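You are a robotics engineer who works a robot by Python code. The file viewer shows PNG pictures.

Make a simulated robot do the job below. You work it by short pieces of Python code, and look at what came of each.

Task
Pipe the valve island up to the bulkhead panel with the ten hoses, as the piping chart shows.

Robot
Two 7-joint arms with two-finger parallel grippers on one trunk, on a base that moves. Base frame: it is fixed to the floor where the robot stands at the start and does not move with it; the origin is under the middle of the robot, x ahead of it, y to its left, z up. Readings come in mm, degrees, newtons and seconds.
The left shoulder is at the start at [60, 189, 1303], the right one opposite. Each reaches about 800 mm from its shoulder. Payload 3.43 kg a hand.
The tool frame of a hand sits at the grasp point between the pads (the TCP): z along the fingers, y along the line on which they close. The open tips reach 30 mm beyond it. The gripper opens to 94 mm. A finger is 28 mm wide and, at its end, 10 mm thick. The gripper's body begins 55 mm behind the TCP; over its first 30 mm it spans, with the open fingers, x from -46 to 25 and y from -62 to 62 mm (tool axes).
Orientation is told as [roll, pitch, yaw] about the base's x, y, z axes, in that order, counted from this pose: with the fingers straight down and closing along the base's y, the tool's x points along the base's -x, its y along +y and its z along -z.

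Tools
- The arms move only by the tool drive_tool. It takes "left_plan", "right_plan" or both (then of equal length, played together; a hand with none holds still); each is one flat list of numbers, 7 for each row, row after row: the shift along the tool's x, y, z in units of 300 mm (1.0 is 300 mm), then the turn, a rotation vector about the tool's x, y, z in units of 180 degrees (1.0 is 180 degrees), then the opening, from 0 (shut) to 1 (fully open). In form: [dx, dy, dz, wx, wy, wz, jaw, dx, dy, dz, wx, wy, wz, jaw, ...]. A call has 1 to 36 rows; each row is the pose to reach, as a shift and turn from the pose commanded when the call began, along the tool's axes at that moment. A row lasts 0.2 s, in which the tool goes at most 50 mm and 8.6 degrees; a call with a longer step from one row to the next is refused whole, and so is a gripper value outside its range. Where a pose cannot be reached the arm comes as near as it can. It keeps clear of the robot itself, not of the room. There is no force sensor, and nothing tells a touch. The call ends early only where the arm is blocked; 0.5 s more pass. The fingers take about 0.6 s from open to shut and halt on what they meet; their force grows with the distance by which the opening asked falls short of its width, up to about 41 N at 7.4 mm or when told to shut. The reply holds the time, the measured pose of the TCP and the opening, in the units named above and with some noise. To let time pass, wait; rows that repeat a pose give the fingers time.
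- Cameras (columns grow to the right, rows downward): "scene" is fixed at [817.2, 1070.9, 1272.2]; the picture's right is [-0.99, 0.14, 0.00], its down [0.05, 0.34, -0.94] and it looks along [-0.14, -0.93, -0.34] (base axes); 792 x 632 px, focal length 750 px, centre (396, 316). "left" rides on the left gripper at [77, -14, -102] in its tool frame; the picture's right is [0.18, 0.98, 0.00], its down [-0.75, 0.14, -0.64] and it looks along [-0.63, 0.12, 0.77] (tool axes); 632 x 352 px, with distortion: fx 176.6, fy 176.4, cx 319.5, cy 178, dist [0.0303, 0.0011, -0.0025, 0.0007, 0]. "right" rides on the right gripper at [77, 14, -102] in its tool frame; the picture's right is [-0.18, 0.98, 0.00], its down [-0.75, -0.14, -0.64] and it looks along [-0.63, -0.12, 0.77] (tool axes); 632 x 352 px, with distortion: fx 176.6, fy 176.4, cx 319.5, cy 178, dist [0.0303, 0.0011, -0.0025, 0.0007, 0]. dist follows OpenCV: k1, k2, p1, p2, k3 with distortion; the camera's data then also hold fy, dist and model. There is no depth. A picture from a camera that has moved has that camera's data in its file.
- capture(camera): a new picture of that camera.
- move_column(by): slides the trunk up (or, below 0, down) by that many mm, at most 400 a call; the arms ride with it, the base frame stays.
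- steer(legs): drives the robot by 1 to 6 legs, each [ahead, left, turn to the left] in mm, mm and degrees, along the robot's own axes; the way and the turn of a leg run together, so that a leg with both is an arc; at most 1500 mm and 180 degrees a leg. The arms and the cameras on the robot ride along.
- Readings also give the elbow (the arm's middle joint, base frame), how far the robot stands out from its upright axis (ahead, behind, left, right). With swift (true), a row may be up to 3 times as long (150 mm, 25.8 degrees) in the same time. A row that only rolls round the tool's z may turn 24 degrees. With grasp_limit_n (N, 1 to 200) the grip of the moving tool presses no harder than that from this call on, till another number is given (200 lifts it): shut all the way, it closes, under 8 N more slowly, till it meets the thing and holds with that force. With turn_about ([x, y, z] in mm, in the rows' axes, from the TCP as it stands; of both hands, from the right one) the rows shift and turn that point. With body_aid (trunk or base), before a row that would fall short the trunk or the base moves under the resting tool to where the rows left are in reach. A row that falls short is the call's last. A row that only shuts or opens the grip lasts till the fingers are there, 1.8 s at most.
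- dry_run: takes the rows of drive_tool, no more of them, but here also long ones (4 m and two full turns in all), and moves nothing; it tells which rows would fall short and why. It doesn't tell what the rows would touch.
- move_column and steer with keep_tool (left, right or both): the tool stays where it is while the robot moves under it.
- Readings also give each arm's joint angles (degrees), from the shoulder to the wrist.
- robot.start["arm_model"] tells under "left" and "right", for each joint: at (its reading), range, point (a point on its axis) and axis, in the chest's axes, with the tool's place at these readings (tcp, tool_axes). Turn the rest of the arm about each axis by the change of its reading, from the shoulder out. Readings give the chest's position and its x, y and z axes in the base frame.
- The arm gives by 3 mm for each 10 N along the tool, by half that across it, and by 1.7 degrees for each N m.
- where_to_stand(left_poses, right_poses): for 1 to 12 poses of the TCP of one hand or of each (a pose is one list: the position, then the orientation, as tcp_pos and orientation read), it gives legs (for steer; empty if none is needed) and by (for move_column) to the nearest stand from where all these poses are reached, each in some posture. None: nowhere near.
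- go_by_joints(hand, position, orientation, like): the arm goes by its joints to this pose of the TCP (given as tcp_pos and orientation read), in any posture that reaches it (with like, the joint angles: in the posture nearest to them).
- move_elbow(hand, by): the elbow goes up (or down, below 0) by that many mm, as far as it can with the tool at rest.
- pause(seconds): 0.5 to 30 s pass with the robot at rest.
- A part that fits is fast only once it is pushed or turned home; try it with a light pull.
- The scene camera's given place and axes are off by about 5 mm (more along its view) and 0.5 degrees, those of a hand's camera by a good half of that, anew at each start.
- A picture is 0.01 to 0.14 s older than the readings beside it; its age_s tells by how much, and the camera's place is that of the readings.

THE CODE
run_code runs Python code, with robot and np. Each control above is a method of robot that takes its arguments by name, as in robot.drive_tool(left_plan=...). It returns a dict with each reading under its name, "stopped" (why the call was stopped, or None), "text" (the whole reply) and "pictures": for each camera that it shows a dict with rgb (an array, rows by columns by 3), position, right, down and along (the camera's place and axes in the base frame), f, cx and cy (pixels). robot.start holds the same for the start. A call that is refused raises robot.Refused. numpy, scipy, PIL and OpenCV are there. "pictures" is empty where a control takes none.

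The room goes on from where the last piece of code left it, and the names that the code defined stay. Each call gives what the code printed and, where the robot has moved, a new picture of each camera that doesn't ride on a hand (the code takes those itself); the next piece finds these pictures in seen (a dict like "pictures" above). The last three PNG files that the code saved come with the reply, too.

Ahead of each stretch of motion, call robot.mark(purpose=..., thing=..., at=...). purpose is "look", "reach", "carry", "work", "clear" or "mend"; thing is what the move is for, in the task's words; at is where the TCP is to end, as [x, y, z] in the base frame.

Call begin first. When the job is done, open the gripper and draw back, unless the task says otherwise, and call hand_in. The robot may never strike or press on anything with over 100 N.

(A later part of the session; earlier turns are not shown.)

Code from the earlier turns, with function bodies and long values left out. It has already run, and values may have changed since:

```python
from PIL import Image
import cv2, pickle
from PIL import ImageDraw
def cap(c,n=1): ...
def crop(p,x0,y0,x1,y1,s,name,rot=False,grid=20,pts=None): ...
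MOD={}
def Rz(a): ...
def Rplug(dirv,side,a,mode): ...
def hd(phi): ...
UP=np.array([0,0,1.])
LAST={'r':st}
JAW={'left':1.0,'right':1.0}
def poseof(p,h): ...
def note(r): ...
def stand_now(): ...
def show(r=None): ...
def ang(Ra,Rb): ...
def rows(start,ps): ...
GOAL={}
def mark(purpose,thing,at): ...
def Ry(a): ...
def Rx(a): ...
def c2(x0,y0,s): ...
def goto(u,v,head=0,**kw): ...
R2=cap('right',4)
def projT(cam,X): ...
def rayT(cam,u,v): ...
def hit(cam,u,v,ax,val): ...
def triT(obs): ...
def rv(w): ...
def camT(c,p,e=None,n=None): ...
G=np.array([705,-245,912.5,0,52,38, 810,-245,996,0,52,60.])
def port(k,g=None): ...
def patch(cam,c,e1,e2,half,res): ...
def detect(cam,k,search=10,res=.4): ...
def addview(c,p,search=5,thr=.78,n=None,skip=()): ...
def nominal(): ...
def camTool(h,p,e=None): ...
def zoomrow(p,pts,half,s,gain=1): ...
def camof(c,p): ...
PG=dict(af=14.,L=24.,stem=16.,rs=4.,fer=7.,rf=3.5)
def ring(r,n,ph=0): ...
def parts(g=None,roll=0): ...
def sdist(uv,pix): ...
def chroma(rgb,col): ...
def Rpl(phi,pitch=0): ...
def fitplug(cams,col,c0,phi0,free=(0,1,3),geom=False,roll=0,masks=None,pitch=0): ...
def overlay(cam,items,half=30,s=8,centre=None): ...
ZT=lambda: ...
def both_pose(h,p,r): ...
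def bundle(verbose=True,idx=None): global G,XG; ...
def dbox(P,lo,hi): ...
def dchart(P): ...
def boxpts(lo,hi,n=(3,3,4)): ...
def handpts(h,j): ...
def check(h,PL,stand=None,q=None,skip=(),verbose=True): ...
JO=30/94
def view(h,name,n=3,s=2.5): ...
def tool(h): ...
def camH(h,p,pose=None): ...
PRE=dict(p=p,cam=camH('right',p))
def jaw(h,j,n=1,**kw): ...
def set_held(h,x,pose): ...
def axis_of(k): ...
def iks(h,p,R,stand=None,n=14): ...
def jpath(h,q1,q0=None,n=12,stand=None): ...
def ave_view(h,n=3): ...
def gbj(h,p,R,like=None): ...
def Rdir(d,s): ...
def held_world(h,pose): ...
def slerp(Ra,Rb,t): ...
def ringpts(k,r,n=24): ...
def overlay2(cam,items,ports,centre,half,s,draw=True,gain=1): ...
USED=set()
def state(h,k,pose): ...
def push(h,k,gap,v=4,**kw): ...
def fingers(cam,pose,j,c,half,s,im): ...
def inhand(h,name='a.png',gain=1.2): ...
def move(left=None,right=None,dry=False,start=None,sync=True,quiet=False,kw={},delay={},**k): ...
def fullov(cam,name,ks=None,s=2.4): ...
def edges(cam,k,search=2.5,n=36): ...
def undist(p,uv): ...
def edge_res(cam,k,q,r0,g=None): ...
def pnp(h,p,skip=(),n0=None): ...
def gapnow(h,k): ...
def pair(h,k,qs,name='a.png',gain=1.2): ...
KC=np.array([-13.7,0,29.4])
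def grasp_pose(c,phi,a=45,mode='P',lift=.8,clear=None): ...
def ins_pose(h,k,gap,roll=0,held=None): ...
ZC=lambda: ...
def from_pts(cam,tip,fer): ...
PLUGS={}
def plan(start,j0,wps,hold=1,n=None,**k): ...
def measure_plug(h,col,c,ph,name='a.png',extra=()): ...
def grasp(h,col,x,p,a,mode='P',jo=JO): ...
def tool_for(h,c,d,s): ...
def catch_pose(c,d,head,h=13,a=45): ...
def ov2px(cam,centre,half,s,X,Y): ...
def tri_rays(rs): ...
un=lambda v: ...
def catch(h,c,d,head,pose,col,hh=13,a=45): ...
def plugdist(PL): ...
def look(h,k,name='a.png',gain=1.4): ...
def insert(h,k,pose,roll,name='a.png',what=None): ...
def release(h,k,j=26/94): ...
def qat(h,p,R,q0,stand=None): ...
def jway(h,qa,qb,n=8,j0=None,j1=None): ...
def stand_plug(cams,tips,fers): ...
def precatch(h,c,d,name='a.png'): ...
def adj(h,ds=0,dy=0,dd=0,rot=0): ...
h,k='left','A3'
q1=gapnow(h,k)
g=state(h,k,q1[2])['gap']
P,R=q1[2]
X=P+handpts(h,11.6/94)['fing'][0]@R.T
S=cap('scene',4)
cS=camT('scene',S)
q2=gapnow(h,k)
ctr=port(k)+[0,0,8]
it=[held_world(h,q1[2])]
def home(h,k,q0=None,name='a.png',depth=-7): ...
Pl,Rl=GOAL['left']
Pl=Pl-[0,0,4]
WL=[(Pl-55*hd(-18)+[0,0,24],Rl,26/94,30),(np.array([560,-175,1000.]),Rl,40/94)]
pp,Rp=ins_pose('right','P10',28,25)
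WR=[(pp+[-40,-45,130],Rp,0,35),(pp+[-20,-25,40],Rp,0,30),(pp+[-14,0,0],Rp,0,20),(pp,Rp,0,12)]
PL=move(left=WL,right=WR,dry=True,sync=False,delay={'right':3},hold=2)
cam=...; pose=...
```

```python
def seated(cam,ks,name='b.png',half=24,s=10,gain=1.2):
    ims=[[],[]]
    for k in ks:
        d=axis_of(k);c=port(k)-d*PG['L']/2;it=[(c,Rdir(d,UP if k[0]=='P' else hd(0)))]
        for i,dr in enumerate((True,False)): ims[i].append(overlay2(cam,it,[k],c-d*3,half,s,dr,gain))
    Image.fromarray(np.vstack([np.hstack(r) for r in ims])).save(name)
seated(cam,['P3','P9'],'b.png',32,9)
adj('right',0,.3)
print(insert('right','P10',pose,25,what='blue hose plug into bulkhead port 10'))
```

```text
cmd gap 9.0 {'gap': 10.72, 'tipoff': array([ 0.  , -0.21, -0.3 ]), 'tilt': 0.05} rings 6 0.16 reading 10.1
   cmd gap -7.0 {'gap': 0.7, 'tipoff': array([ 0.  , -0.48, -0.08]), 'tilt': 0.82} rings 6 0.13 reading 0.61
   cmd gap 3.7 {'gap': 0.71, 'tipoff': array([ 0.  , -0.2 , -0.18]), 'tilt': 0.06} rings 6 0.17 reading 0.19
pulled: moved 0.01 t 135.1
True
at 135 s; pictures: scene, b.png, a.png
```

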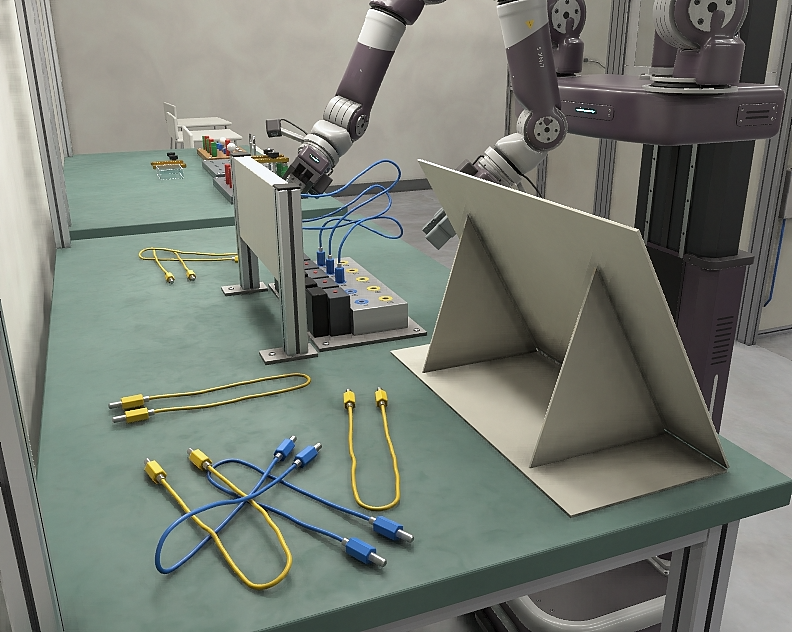

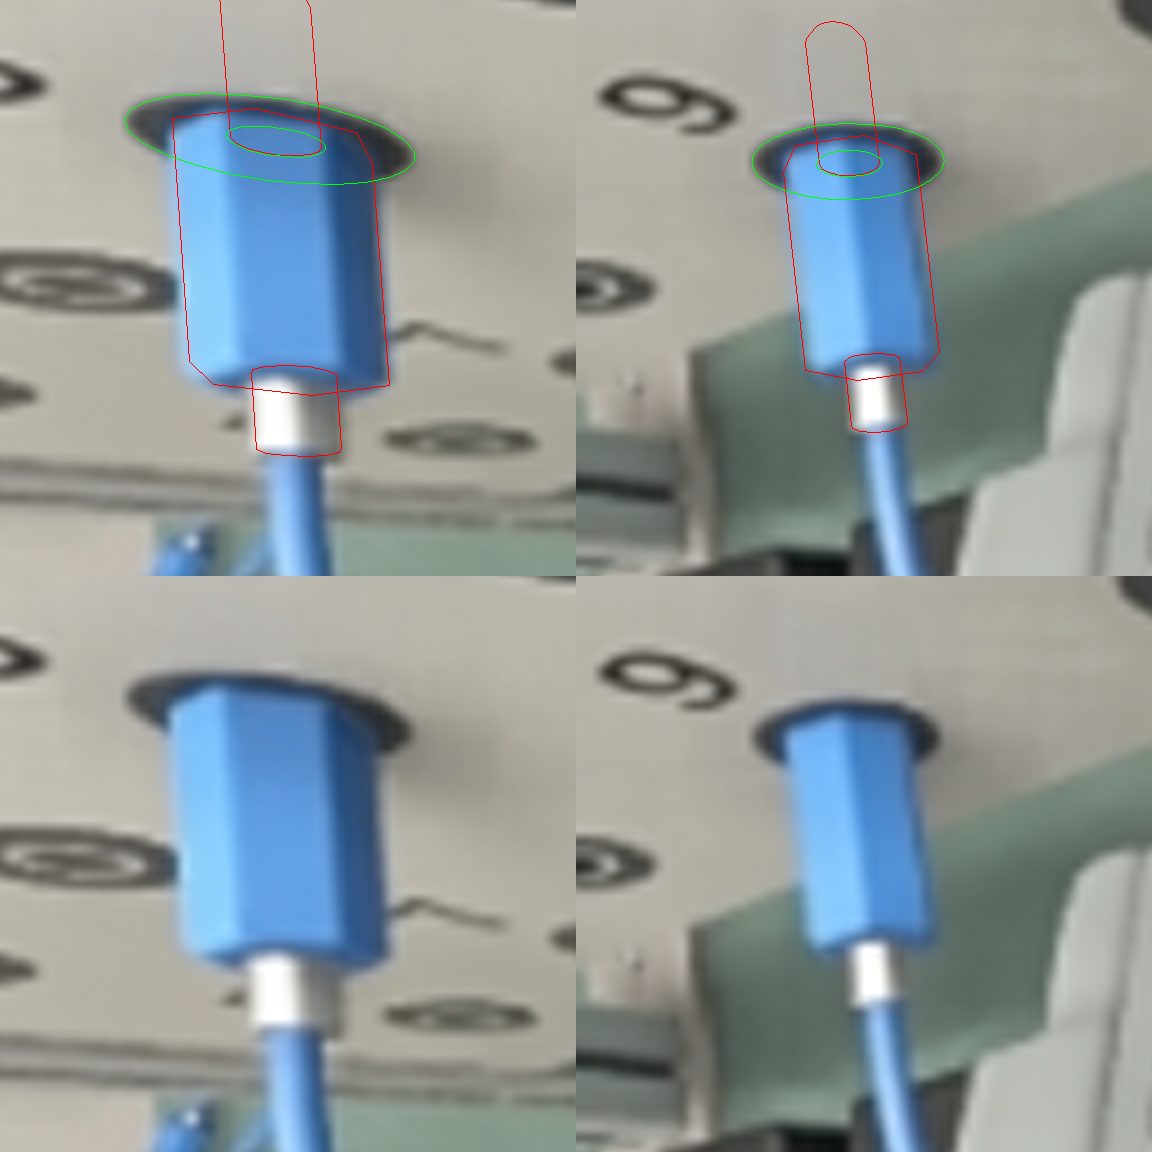

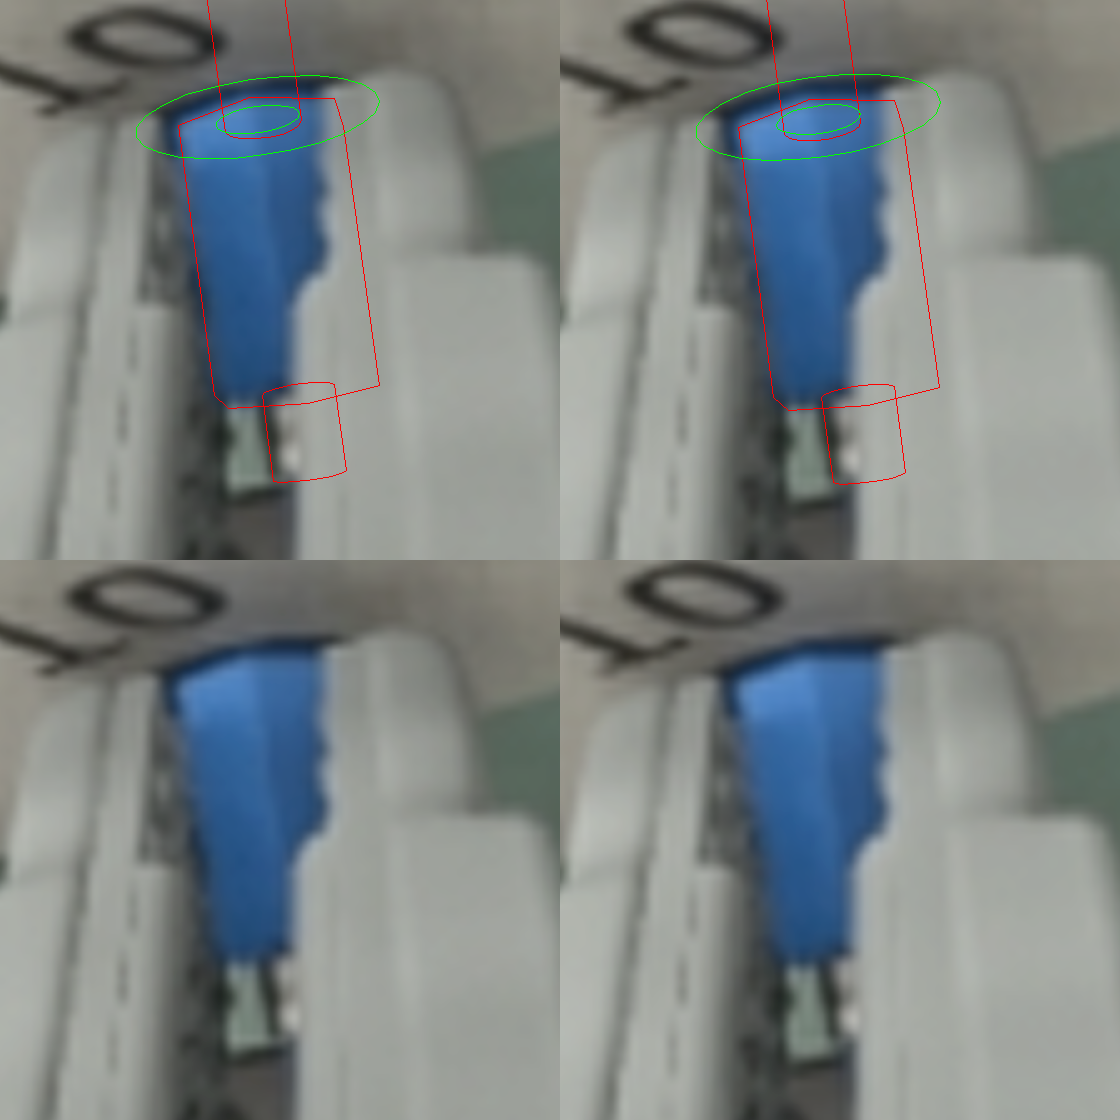

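```python
def orthoT(cam,z,u0,u1,v0,v1,res,grid=50):
    us=np.arange(u1,u0,-res);vs=np.arange(v1,v0,-res);U,V=np.meshgrid(us,vs,indexing='ij')
    X=np.c_[U.ravel(),V.ravel(),np.full(U.size,z)];uv=projT(cam,X);uv[((X-cam[0])@cam[1])[:,2]<5]=-9
    uv=uv.reshape(*U.shape,2).astype(np.float32);im=Image.fromarray(cv2.remap(cam[2]['rgb'],uv[...,0],uv[...,1],cv2.INTER_CUBIC));d=ImageDraw.Draw(im)
    for u in range(int(np.ceil(u0/grid))*grid,int(u1),grid):
        d.text((2,(u1-u)/res-5),str(u),fill='red')
        for v in range(int(np.ceil(v0/grid))*grid,int(v1),grid):
            a=(v1-v)/res;b=(u1-u)/res;d.line([a-3,b,a+3,b],fill='red');d.line([a,b-3,a,b+3],fill='red')
    for v in range(int(np.ceil(v0/grid))*grid,int(v1),grid): d.text(((v1-v)/res-10,2),str(v),fill='red')
    return im
crop(PRE['p'],0,0,90,90,10,'a.png',grid=10)
S=cap('scene',6);cS=camT('scene',S);crop(S,130,235,240,290,13,'b.png',grid=10)
orthoT(camof('right',R2),ZC(),750,1060,-780,-450,.4).save('c.png')
for v in(-140,-170,-238,-310): print(v,hit(cS,637,200,1,v),hit(cS,685,300,1,v),hit(cS,700,520,1,v),'chest',hit(cS,517,115,1,v-200))
print(stand_now())
```

```text
-140 [ 229.4  -140.   1019.38] [ 100.11 -140.    828.66] [ -19.39 -140.    329.9 ] chest [ 345.73 -340.   1141.98]
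-170 [ 204.82 -170.   1011.72] [  71.62 -170.    815.24] [ -51.49 -170.    301.39] chest [ 328.21 -370.   1138.7 ]
-238 [ 149.11 -238.    994.38] [   7.04 -238.    784.82] [-124.27 -238.    236.77] chest [ 288.48 -438.   1131.26]
-310 [  90.11 -310.    976.01] [ -61.34 -310.    752.6 ] [-201.32 -310.    168.34] chest [ 246.42 -510.   1123.38]
(np.float64(177.40208782161704), np.float64(-237.58356263961372), 0.5999999999999996, 1308.2)
at 135 s; pictures: a.png, b.png, c.png
```

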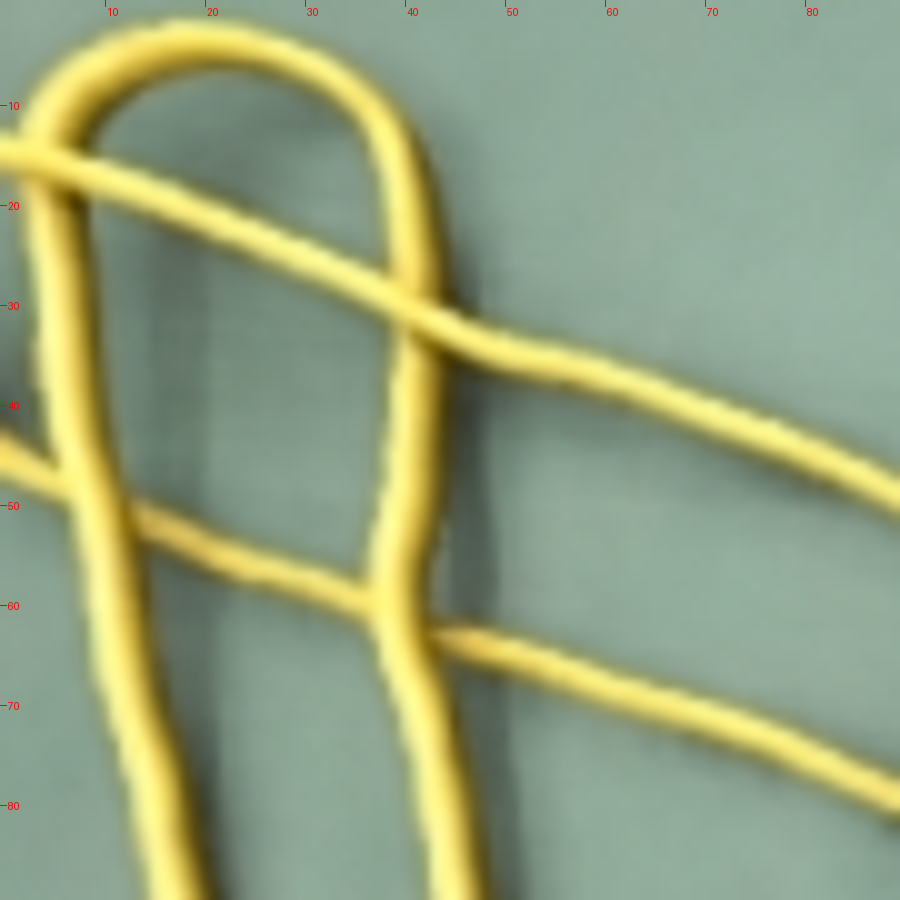

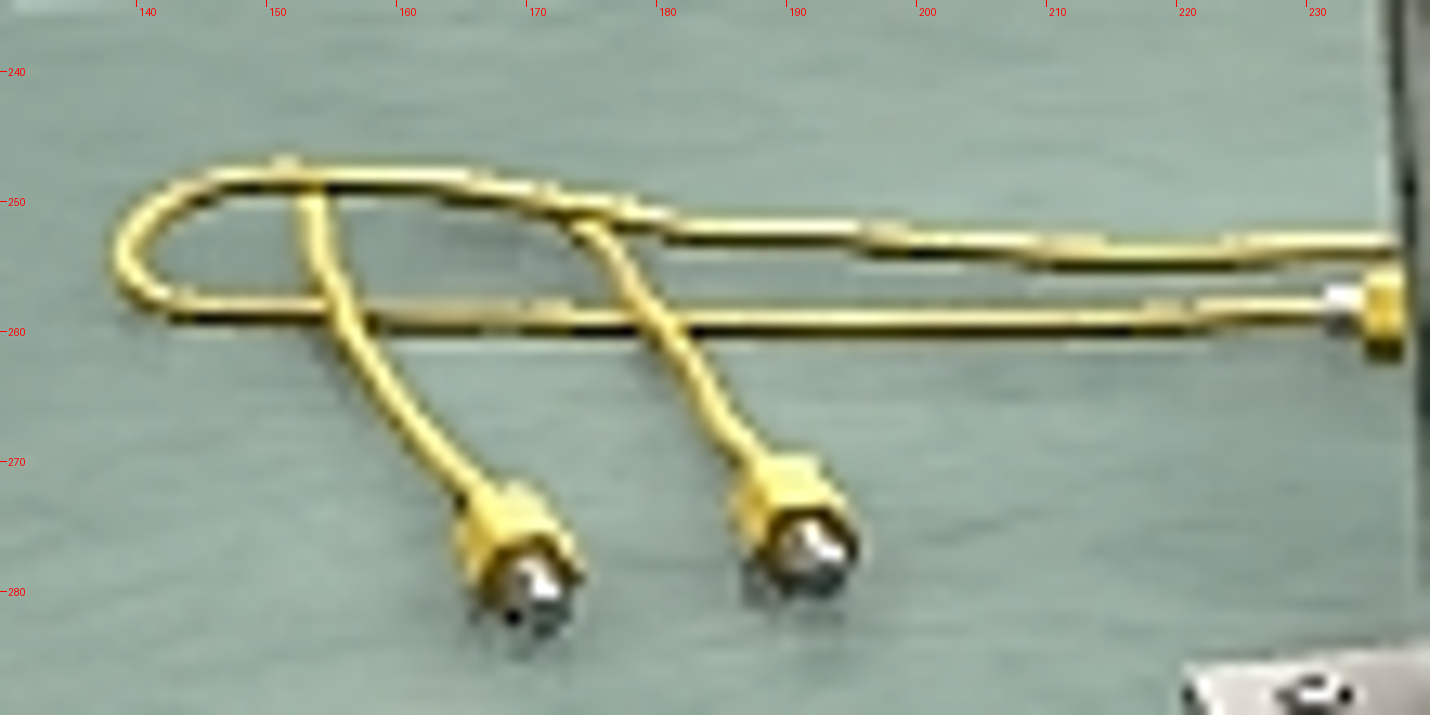

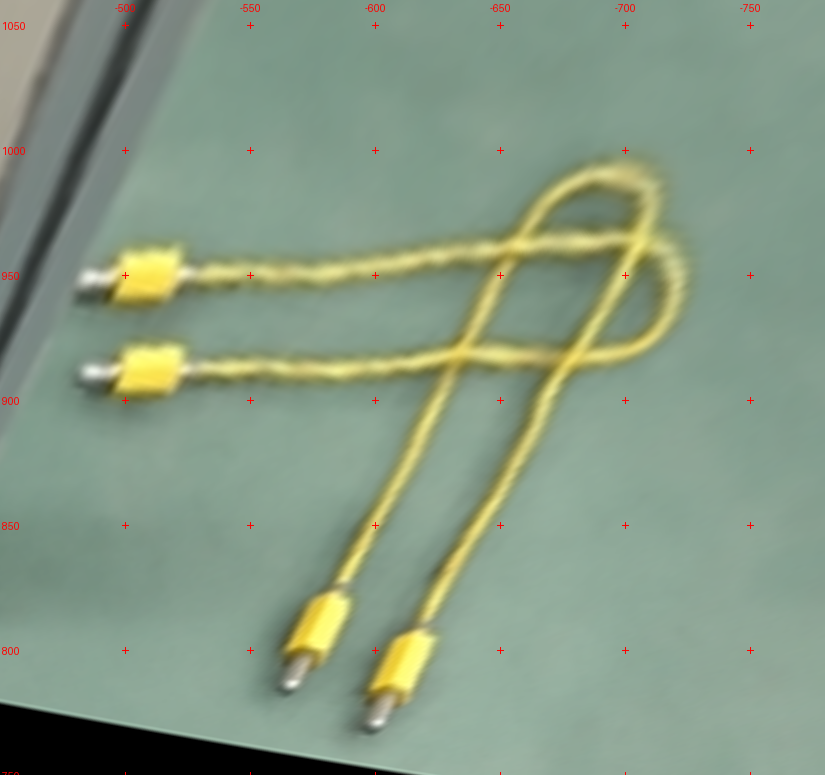

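```python
import inspect
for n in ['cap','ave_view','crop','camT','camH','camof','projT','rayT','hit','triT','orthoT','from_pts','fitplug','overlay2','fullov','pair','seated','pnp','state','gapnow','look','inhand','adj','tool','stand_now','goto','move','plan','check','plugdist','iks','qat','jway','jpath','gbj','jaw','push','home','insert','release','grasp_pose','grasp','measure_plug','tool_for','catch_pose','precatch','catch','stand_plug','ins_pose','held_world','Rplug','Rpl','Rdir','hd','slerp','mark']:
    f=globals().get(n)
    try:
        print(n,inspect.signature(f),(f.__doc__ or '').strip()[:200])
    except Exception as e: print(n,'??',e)
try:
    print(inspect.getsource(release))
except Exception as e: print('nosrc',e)
print(JAW,USED,stand_now())
print(tool('right'),tool('left'))
```

```text
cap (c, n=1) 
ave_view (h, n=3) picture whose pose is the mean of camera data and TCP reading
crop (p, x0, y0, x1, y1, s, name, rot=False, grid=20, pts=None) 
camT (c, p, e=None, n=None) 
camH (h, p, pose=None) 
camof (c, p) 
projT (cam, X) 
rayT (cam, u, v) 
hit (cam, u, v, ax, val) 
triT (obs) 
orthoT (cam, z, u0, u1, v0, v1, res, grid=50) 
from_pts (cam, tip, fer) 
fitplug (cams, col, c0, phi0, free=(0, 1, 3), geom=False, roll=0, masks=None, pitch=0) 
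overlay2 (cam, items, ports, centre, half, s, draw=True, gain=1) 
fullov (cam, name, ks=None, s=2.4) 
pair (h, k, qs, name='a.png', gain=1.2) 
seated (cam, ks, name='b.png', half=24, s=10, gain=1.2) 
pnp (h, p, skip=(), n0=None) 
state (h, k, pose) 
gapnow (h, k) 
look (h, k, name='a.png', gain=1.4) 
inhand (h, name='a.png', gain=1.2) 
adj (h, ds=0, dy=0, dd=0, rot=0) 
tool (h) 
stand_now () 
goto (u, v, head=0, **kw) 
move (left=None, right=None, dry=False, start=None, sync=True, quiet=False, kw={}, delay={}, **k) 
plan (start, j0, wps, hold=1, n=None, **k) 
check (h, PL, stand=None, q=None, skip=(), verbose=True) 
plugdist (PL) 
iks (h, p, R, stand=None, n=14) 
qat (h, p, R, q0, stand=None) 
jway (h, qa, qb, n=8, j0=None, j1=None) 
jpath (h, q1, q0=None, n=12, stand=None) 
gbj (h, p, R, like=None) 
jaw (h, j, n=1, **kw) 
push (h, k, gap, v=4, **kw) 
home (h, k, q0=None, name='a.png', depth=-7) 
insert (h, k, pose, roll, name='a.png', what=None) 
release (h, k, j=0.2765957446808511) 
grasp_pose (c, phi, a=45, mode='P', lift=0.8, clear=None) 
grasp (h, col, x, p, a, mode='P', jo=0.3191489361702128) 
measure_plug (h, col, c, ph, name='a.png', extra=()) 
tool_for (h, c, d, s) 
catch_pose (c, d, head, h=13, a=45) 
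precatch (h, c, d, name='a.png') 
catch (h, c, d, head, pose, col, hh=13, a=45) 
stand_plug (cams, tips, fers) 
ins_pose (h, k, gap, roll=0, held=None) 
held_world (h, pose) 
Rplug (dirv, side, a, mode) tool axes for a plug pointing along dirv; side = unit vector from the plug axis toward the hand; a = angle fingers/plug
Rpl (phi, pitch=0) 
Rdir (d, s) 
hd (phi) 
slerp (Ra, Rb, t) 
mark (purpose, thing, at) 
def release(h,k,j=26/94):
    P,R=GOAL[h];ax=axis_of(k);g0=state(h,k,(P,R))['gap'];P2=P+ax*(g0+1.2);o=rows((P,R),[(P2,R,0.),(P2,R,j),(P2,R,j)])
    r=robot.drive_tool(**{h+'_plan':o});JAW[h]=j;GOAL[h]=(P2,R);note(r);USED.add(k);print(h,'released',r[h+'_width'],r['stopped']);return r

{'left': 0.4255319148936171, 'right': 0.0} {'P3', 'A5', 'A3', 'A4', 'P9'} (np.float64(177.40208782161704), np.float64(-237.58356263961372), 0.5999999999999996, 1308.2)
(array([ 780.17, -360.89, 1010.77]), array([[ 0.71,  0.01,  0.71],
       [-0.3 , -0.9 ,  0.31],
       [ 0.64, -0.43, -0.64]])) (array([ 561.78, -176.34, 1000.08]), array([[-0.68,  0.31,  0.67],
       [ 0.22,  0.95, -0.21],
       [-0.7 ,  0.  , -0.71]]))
at 135 s; pictures: none, as the robot has not moved
```

```python
S=cap('scene',5);cS=camT('scene',S)
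Image.fromarray(S['rgb']).resize((1584,1264),Image.BICUBIC).save('a.png')
orthoT(cS,ZC(),450,1140,-890,400,1.0,grid=100).save('b.png')
print(cS[0])
```

```text
[1041.86  851.64 1272.32]
at 135 s; pictures: a.png, b.png
```

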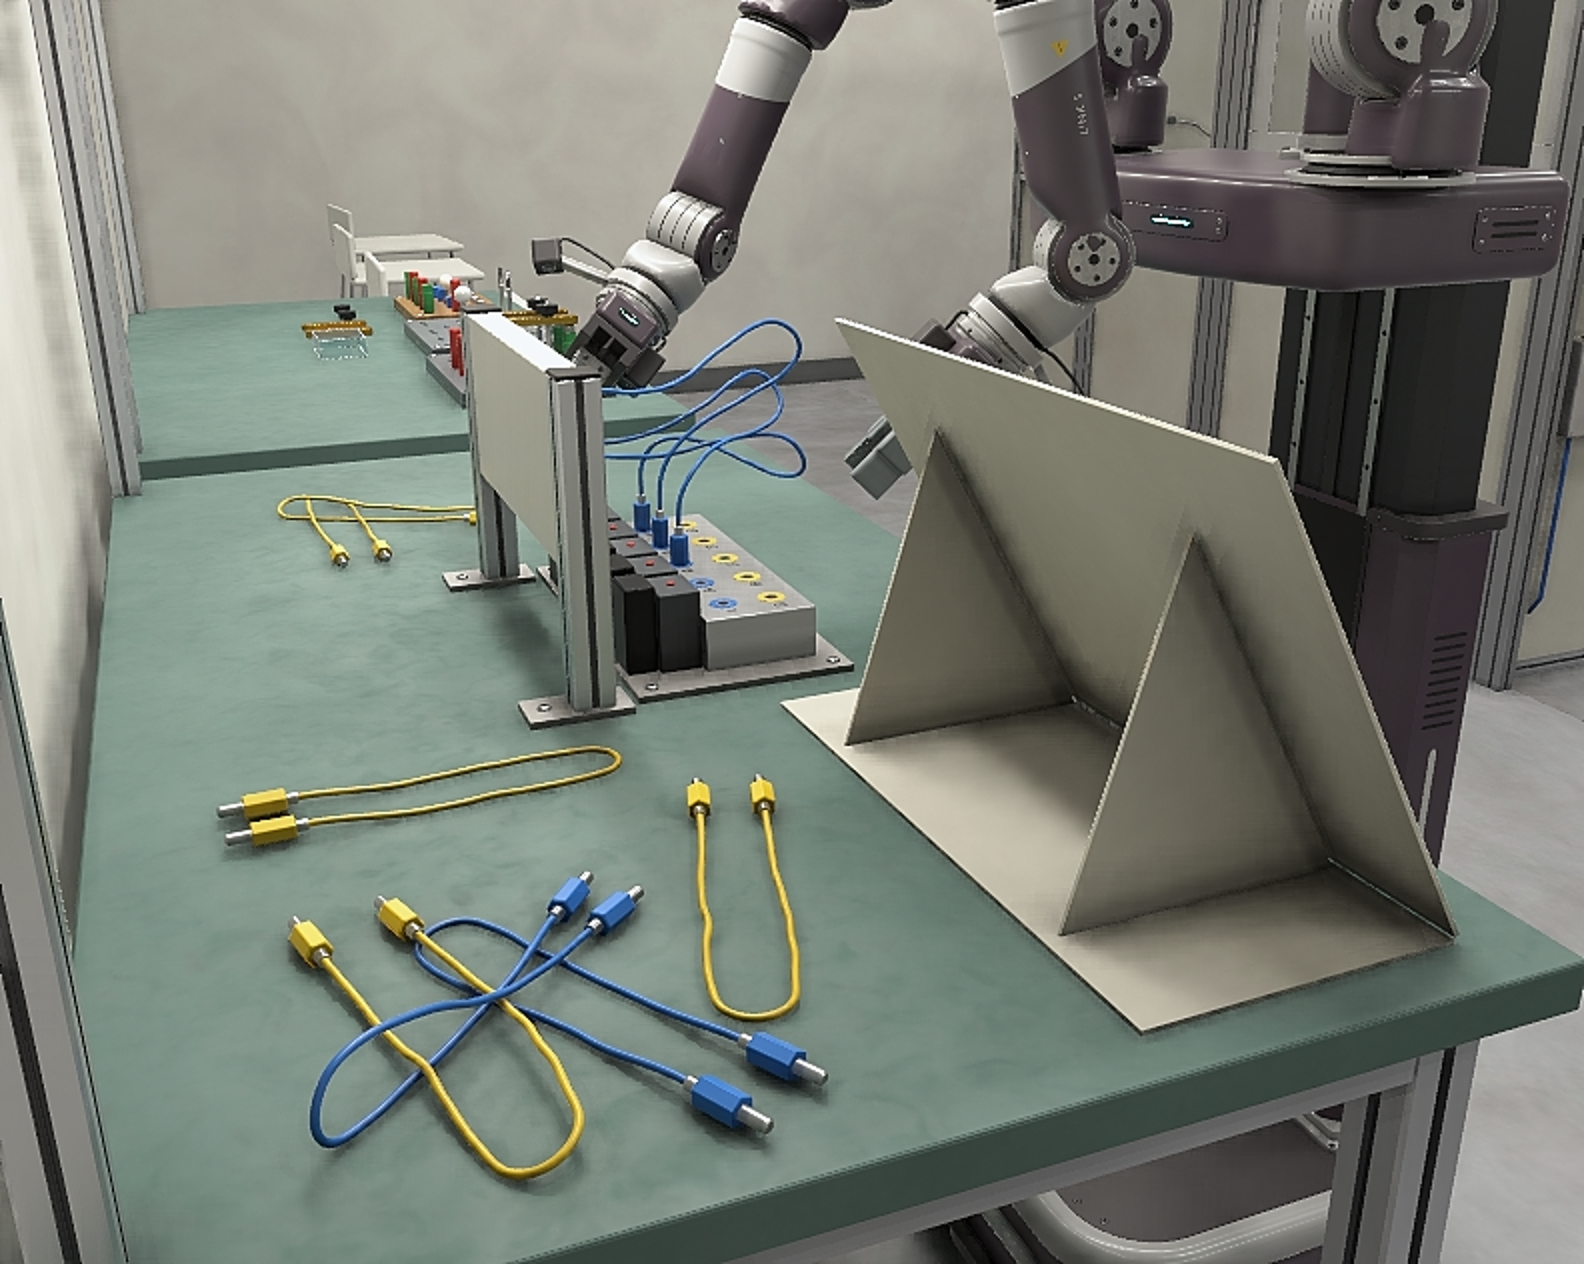

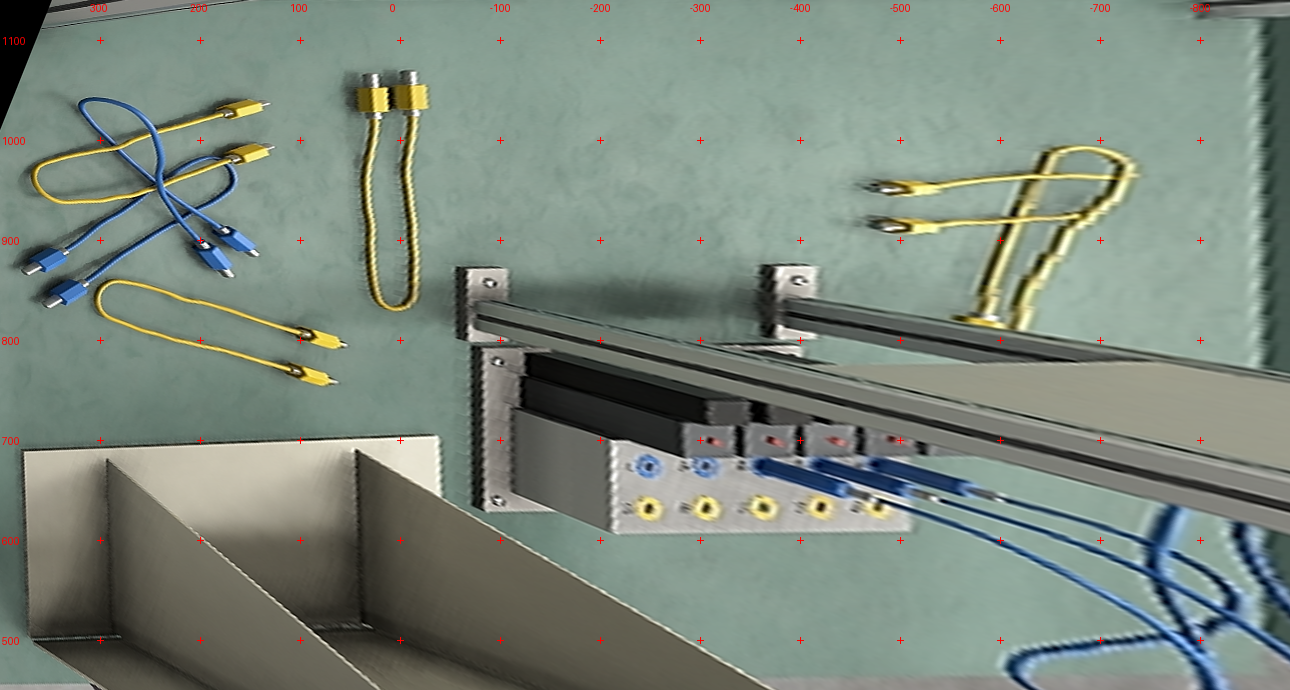

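```python
print(KC,PG)
c5,ph5=PLUGS['Y5b']
pg,Rg=grasp_pose(c5,ph5,90,'M');print(pg,Rg)
HM=dict(c=Rg.T@(c5-pg),d=Rg.T@hd(ph5));print(HM)
HP=dict(c=np.array([3.6,0,25.9]),d=np.array([.707,0,.707]))
for st in [(240,-330,0,1305),(255,-330,0,1305),(255,-330,0,1250),(255,-380,0,1305),(270,-380,0,1305),(255,-330,-10,1305),(230,-330,-10,1280),(255,-420,0,1280)]:
    print(st)
    print('  grasp',iks('right',pg,Rg,st))
    print('  P5',iks('right',*ins_pose('right','P5',-7,0,HM),st))
    print('  B5',iks('left',*ins_pose('left','B5',0,18,HP),st))
```

```text
[-13.7   0.   29.4] {'af': 13.2, 'L': 23.0, 'stem': 15.7, 'rs': 3.3, 'fer': 7.3, 'rf': 3.1}
[ 796.33 -611.35  889.75] [[ 0.93 -0.36 -0.  ]
 [-0.36 -0.93  0.  ]
 [-0.    0.   -1.  ]]
{'c': array([-5.2,  0. , 22.2]), 'd': array([-1., -0.,  0.])}
(240, -330, 0, 1305)
  grasp [[10, 83, 7, 53, 0, 37, -169]]
  P5 [[-18, 61, 5, 63, 0, 52, 18]]
  B5 [[-37, 45, 55, 85, 18, -50, 2]]
(255, -330, 0, 1305)
  grasp [[11, 81, 7, 60, 0, 32, -169]]
  P5 [[-19, 57, 7, 68, 0, 48, 18]]
  B5 [[-38, 43, 58, 85, 19, -51, 3]]
(255, -330, 0, 1250)
  grasp [[11, 71, 8, 68, 0, 34, -169]]
  P5 []
  B5 [[-38, 34, 53, 98, 19, -49, 2]]
(255, -380, 0, 1305)
  grasp [[5, 78, 11, 60, 0, 31, -164]]
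  P5 [[-24, 64, -1, 65, 0, 52, 23]]
  B5 [[-29, 32, 77, 76, 10, -50, 1]]
(270, -380, 0, 1305)
  grasp [[5, 75, 13, 65, 0, 28, -164]]
  P5 [[-25, 59, 6, 66, 0, 49, 24]]
  B5 [[-31, 30, 81, 76, 12, -51, 2]]
(255, -330, -10, 1305)
  grasp [[-1, 88, 4, 46, 0, 42, -168]]
  P5 []
  B5 [[-31, 44, 57, 93, 19, -58, 6]]
(230, -330, -10, 1280)
  grasp [[-1, 91, -1, 39, 0, 50, -168]]
  P5 []
  B5 [[-27, 41, 52, 97, 17, -55, 4]]
(255, -420, 0, 1280)
  grasp [[0, 73, 12, 64, 0, 31, -159]]
  P5 []
  B5 [[-20, 15, 92, 73, 2, -45, 0]]
at 135 s; pictures: none, as the robot has not moved
```

```python
print(MOD['right']['lo'],MOD['right']['hi'])
st=(265,-390,0,1305);s0=stand_now();dS=np.array([st[0]-s0[0],st[1]-s0[1],0])
P,R=GOAL['right']
mark('clear','blue hose plug in panel port 10',P-70*R[:,2]);release('right','P10')
P,R=GOAL['right'];q0=np.array(LAST['r']['right_joint angles'])
p1=P-65*R[:,2];q1=qat('right',p1,R,q0)
pt=pg+[0,0,95]-dS;qg=qat('right',pg+[0,0,95],Rg,[5,75,13,65,0,28,-164],st);print(q1.round(),qg.round(),pt)
wr=[(p1,R,None,30)]+jway('right',q1,qg,6,26/94,JO)[1:]
print(np.array([w[0] for w in wr]).round())
Rl=catch_pose(np.array([715,-590,886.]),-UP,-42)[1]
wl=[((525,-230,1000),slerp(tool('left')[1],Rl,.6),None),((520,-368,985),Rl,45/94)]
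PL=move(right=wr,left=wl,dry=True)
check('right',PL['right']);check('left',PL['left'])
hg=dict(HM)
for pit,z in((45,1309),(55,1316)):
    pp,RR=(lambda H:(np.array([760,-590,z])-Rplug(Rpl(0,pit)[:,0],Rpl(0,pit)[:,2],90,'M')@H['c'],Rplug(Rpl(0,pit)[:,0],Rpl(0,pit)[:,2],90,'M')))(HM)
    print(pit,iks('right',pp,RR,st))
print(iks('left',*catch_pose(np.array([715,-590,886.]),-UP,-35),st))
```

```text
[-129.  -18.  -26.    2. -164. -115. -172.] [129. 155.  95. 147. 164.  55. 172.]
right released 25.6 None
[   3.   21.   70.   65.  -42.  -31. -127.] [   4.   60.   13.   75.   -0.   33. -163.] [ 708.73 -458.93  984.75]
[[ 736. -382. 1052.]
 [ 751. -412. 1038.]
 [ 756. -438. 1024.]
 [ 752. -455. 1011.]
 [ 742. -464. 1000.]
 [ 728. -463.  992.]
 [ 711. -453.  988.]]
13 rows: every row is in reach
right ik worst 0.3 end q [   4   75  -19   93    0   31 -163] near: [(('fing', 'panel'), 4, 0), (('fing', 'postR'), 7, 0)]
left ik worst 0.2 end q [-52  37  53  91   9 -46   0] near: []
45 [[2, -4, 12, 123, 18, 5, -20], [2, 9, -12, 136, -146, -3, 145]]
55 [[2, -15, 28, 121, -13, -9, 11]]
[[-49, 64, 39, 62, 19, -31, -7], [-49, 54, 75, 22, -147, 18, 158]]
at 136 s; pictures: scene
```

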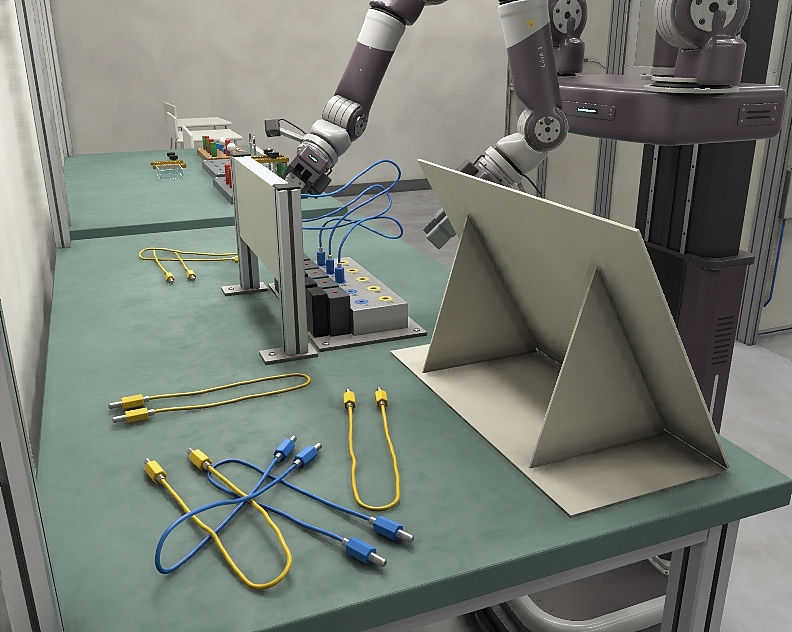

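```python
mark('reach','yellow hose plug on the bench',pg+[0,0,45])
move(right=wr,left=wl)
S=cap('scene',3);L=cap('left');Rr=cap('right')
Image.fromarray(np.vstack([L['rgb'],Rr['rgb']])).resize((1264,1408),Image.BICUBIC).save('a.png')
```

```text
left t 139.7 rows 13 err [2.25 0.45 0.64] ang 0.11 w 45.4 q [-52  37  53  91   9 -45   0]
right t 139.7 rows 13 err [ 2.23 -0.8  -0.69] ang 0.25 w 29.9 q [   4   71  -11   88    0   31 -163]
at 140 s; pictures: scene, a.png
```

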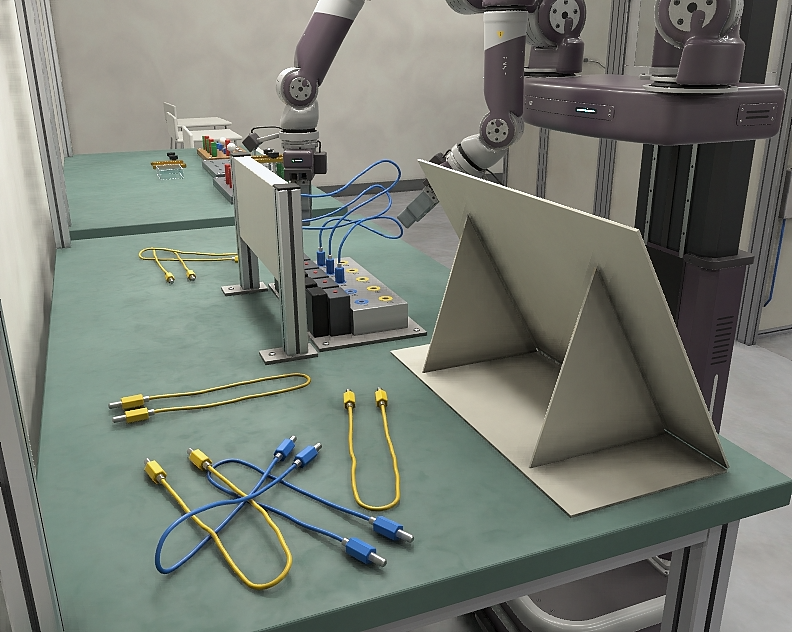

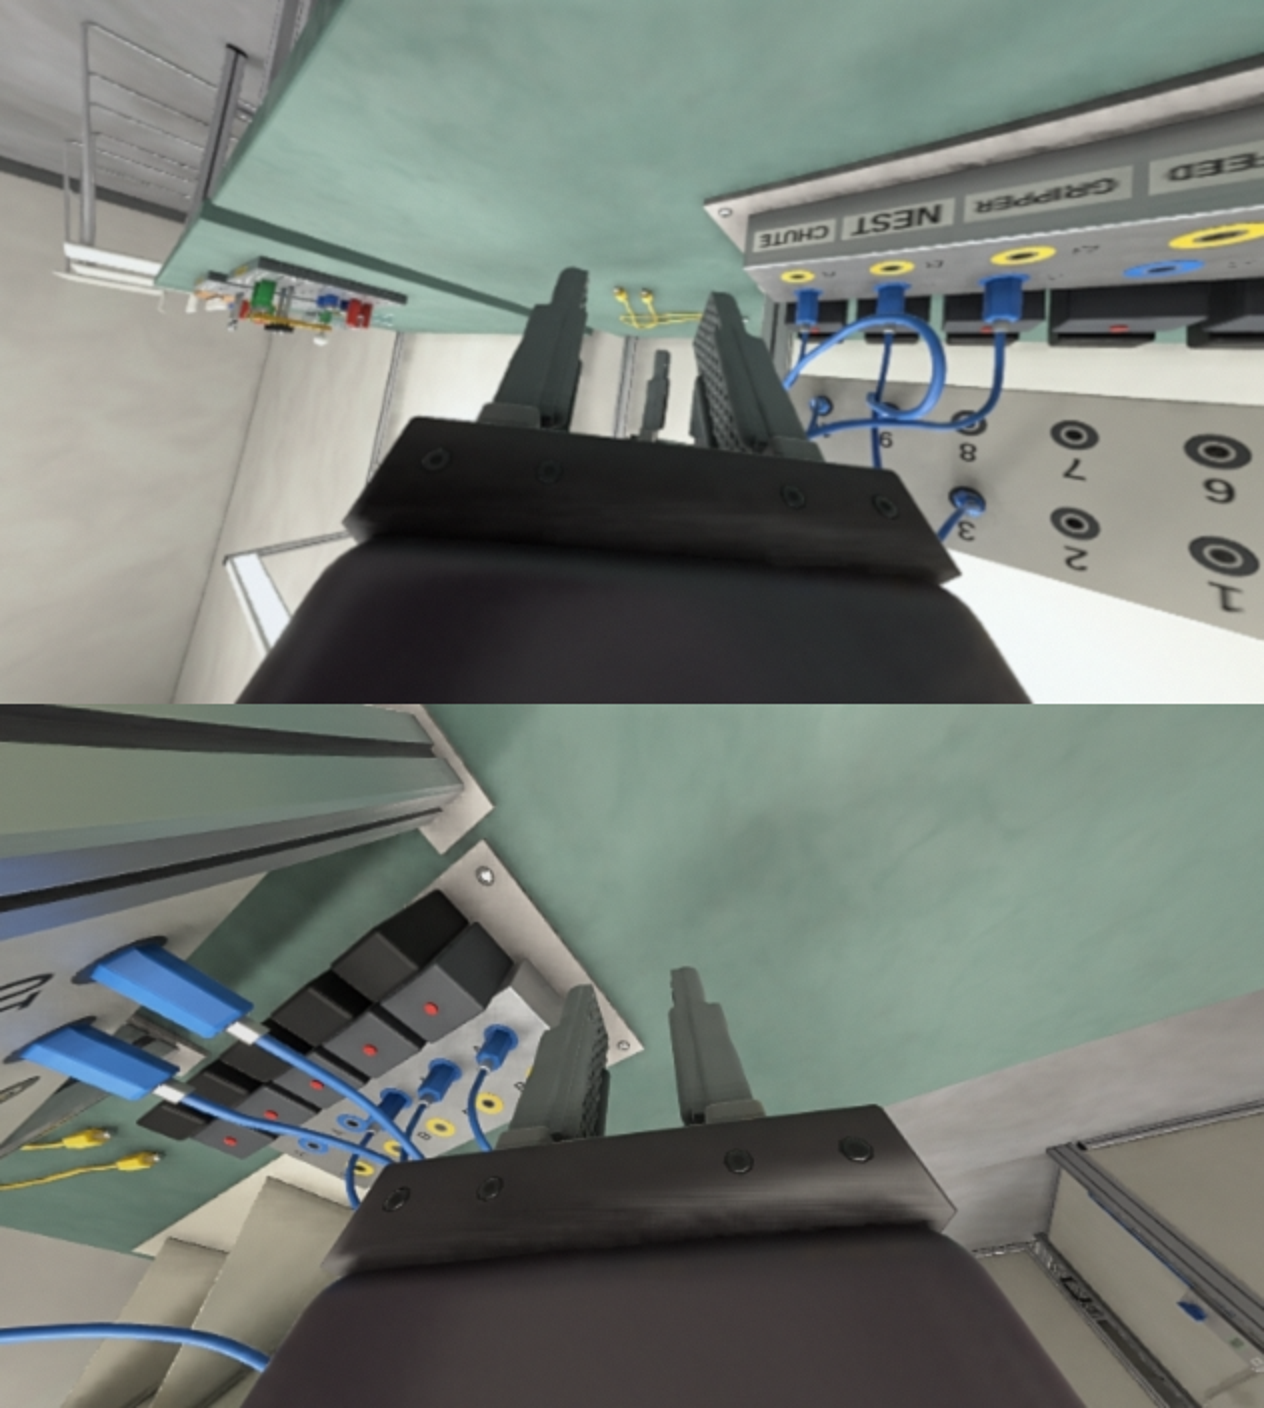

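```python
pL=ave_view('left',4);cL,poseL,info=pnp('left',pL);print(info)
seated(cL,['A3','A4','A5'],'a.png',half=18,s=13)
pR=ave_view('right',4);cR,poseR,info=pnp('right',pR);print(info)
seated(cR,['P10','P9'],'b.png',half=60,s=5)
```

```text
({'A2': 22, 'B2': 16, 'B3': 26, 'B4': 20, 'B5': 18, 'P1': 27, 'P2': 36, 'P6': 30, 'P7': 36, 'P8': 29}, 0.12, array([ 0.33, -0.02,  0.16,  0.05,  0.08, -0.05,  0.09, -0.27]))
({'A1': 15, 'A2': 22, 'B3': 18, 'B4': 16, 'P8': 10}, 0.21, array([-0.36, -0.51,  0.13, -0.06,  0.07,  0.04,  0.06,  0.04]))
at 140 s; pictures: a.png, b.png
```

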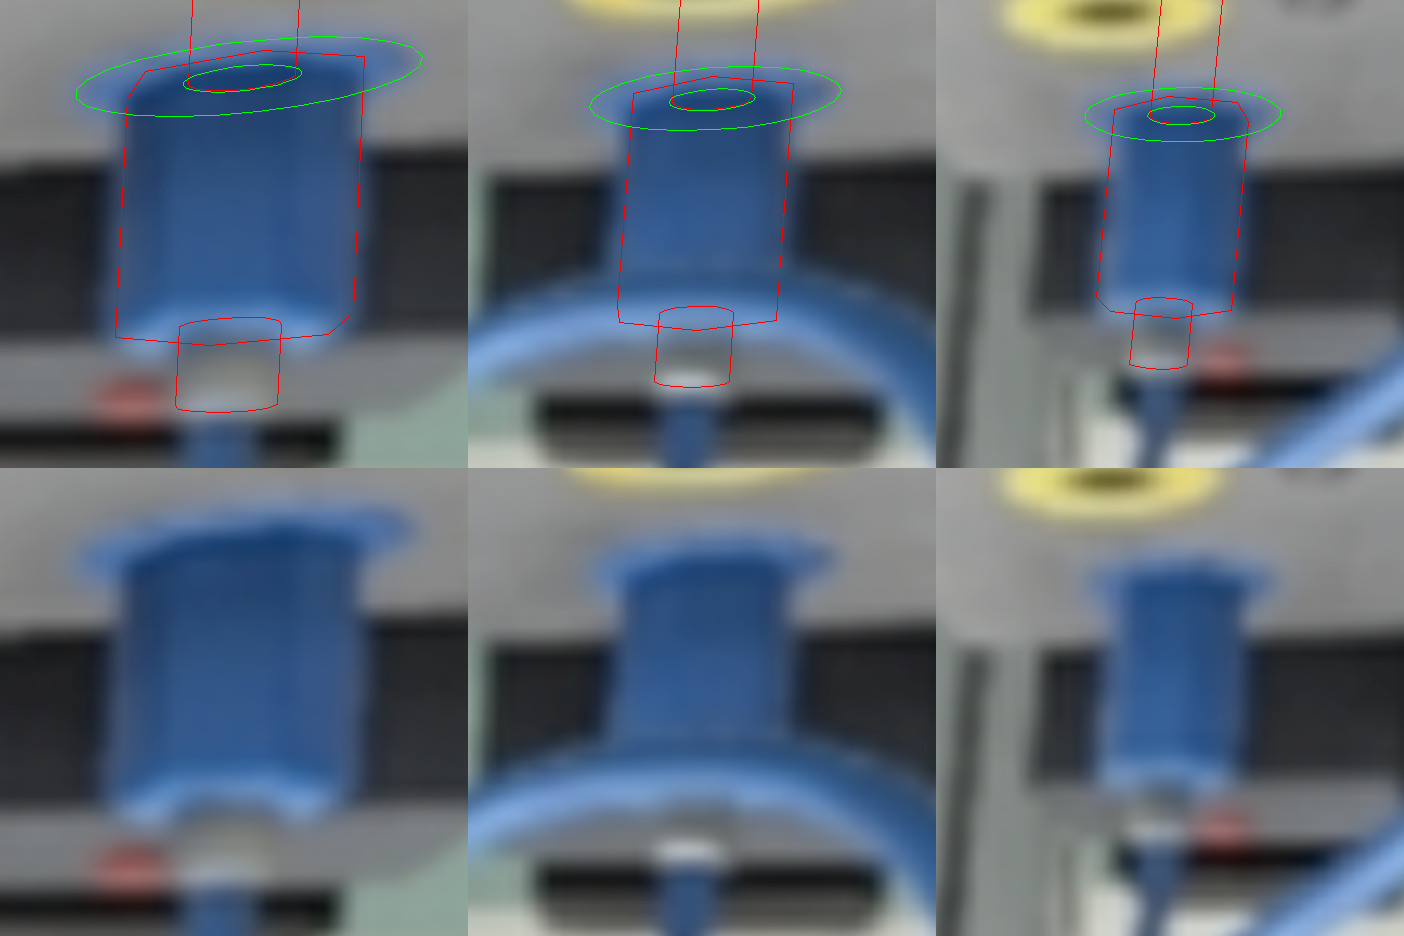

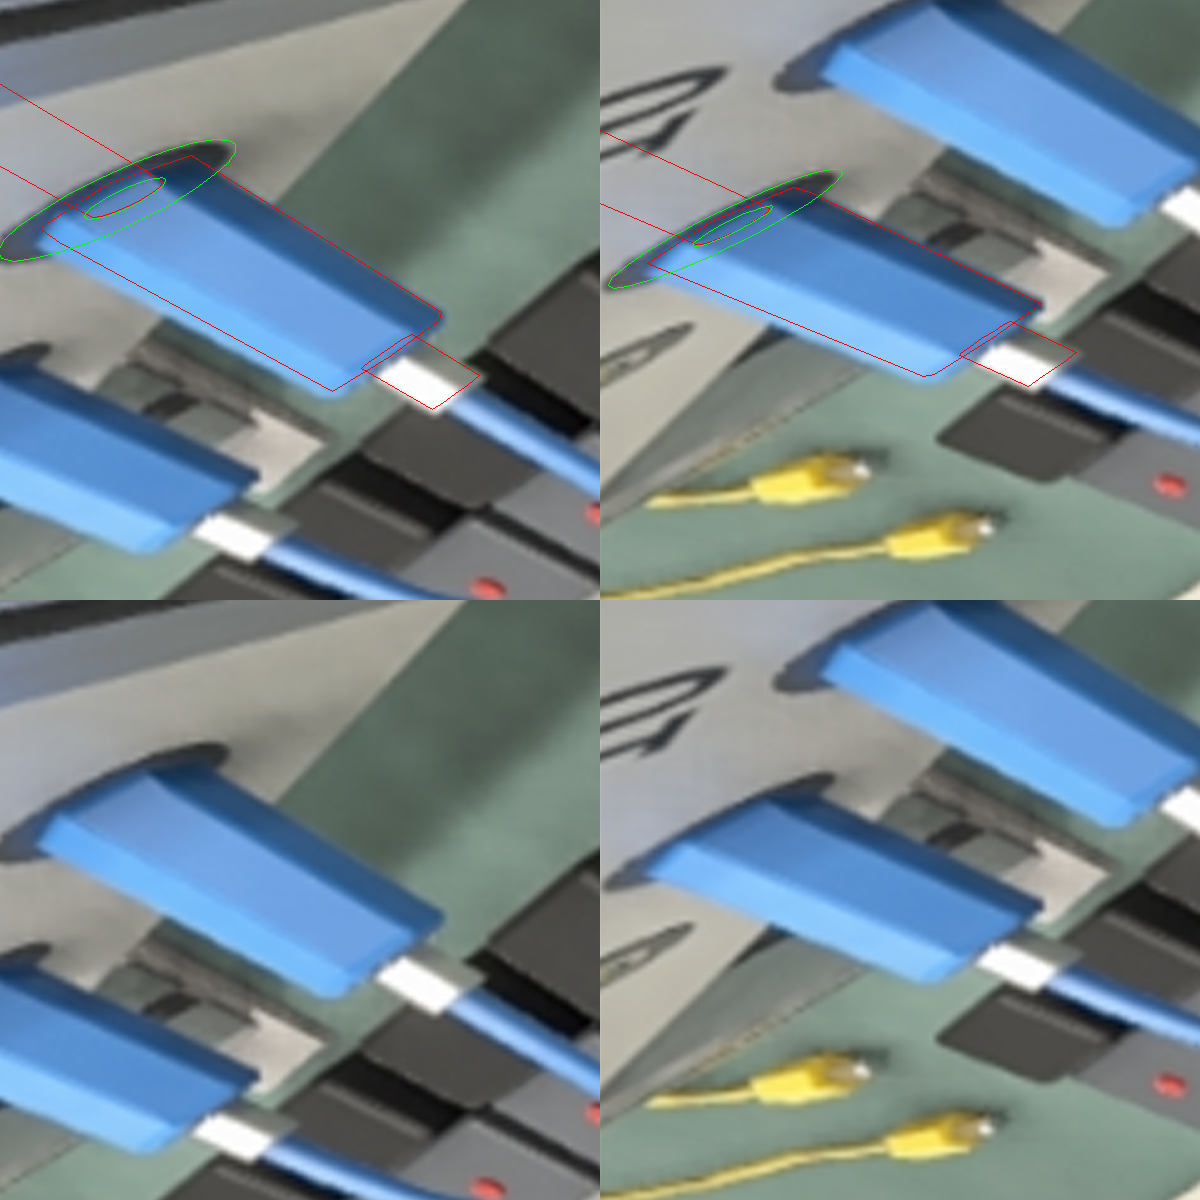

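```python
goto(265,-390,0);print(stand_now(),tool('right')[0],tool('left')[0])
PL=move(right=[(pg+[0,0,45],Rg,JO)],dry=True);check('right',PL['right'])
if PL['ok']:
    move(right=[(pg+[0,0,45],Rg,JO)],hold=2)
    x,p=measure_plug('right','yellow',c5,ph5)
```

```text
t 141.8 stopped None stand [ 260.4 -384.8   -0.1 1308.1]
  left [ 607.68 -521.11  984.98] z [ 0.52 -0.48 -0.71] x [-0.52  0.48 -0.71] w 45.4 q [-52  37  53  91   9 -46   0]
  right [ 797.66 -610.24  987.88] z [-0.  0. -1.] x [ 0.93 -0.36 -0.  ] w 29.9 q [   4   71  -11   89    0   31 -163]
(np.float64(260.35620928310874), np.float64(-384.81607852028486), -0.10000000000000142, 1308.1) [ 797.66 -610.24  987.88] [ 607.68 -521.11  984.98]
5 rows: every row is in reach
right ik worst 0.2 end q [   4   80  -10   81    0   29 -163] near: []
right t 143.1 rows 6 err [-0.06  0.26 -0.03] ang 0.24 w 29.9 q [   4   79   -9   82    0   28 -163]
plug [ 792.49 -611.14  867.55  155.81] rms 0.137
at 143 s; pictures: scene, a.png
```

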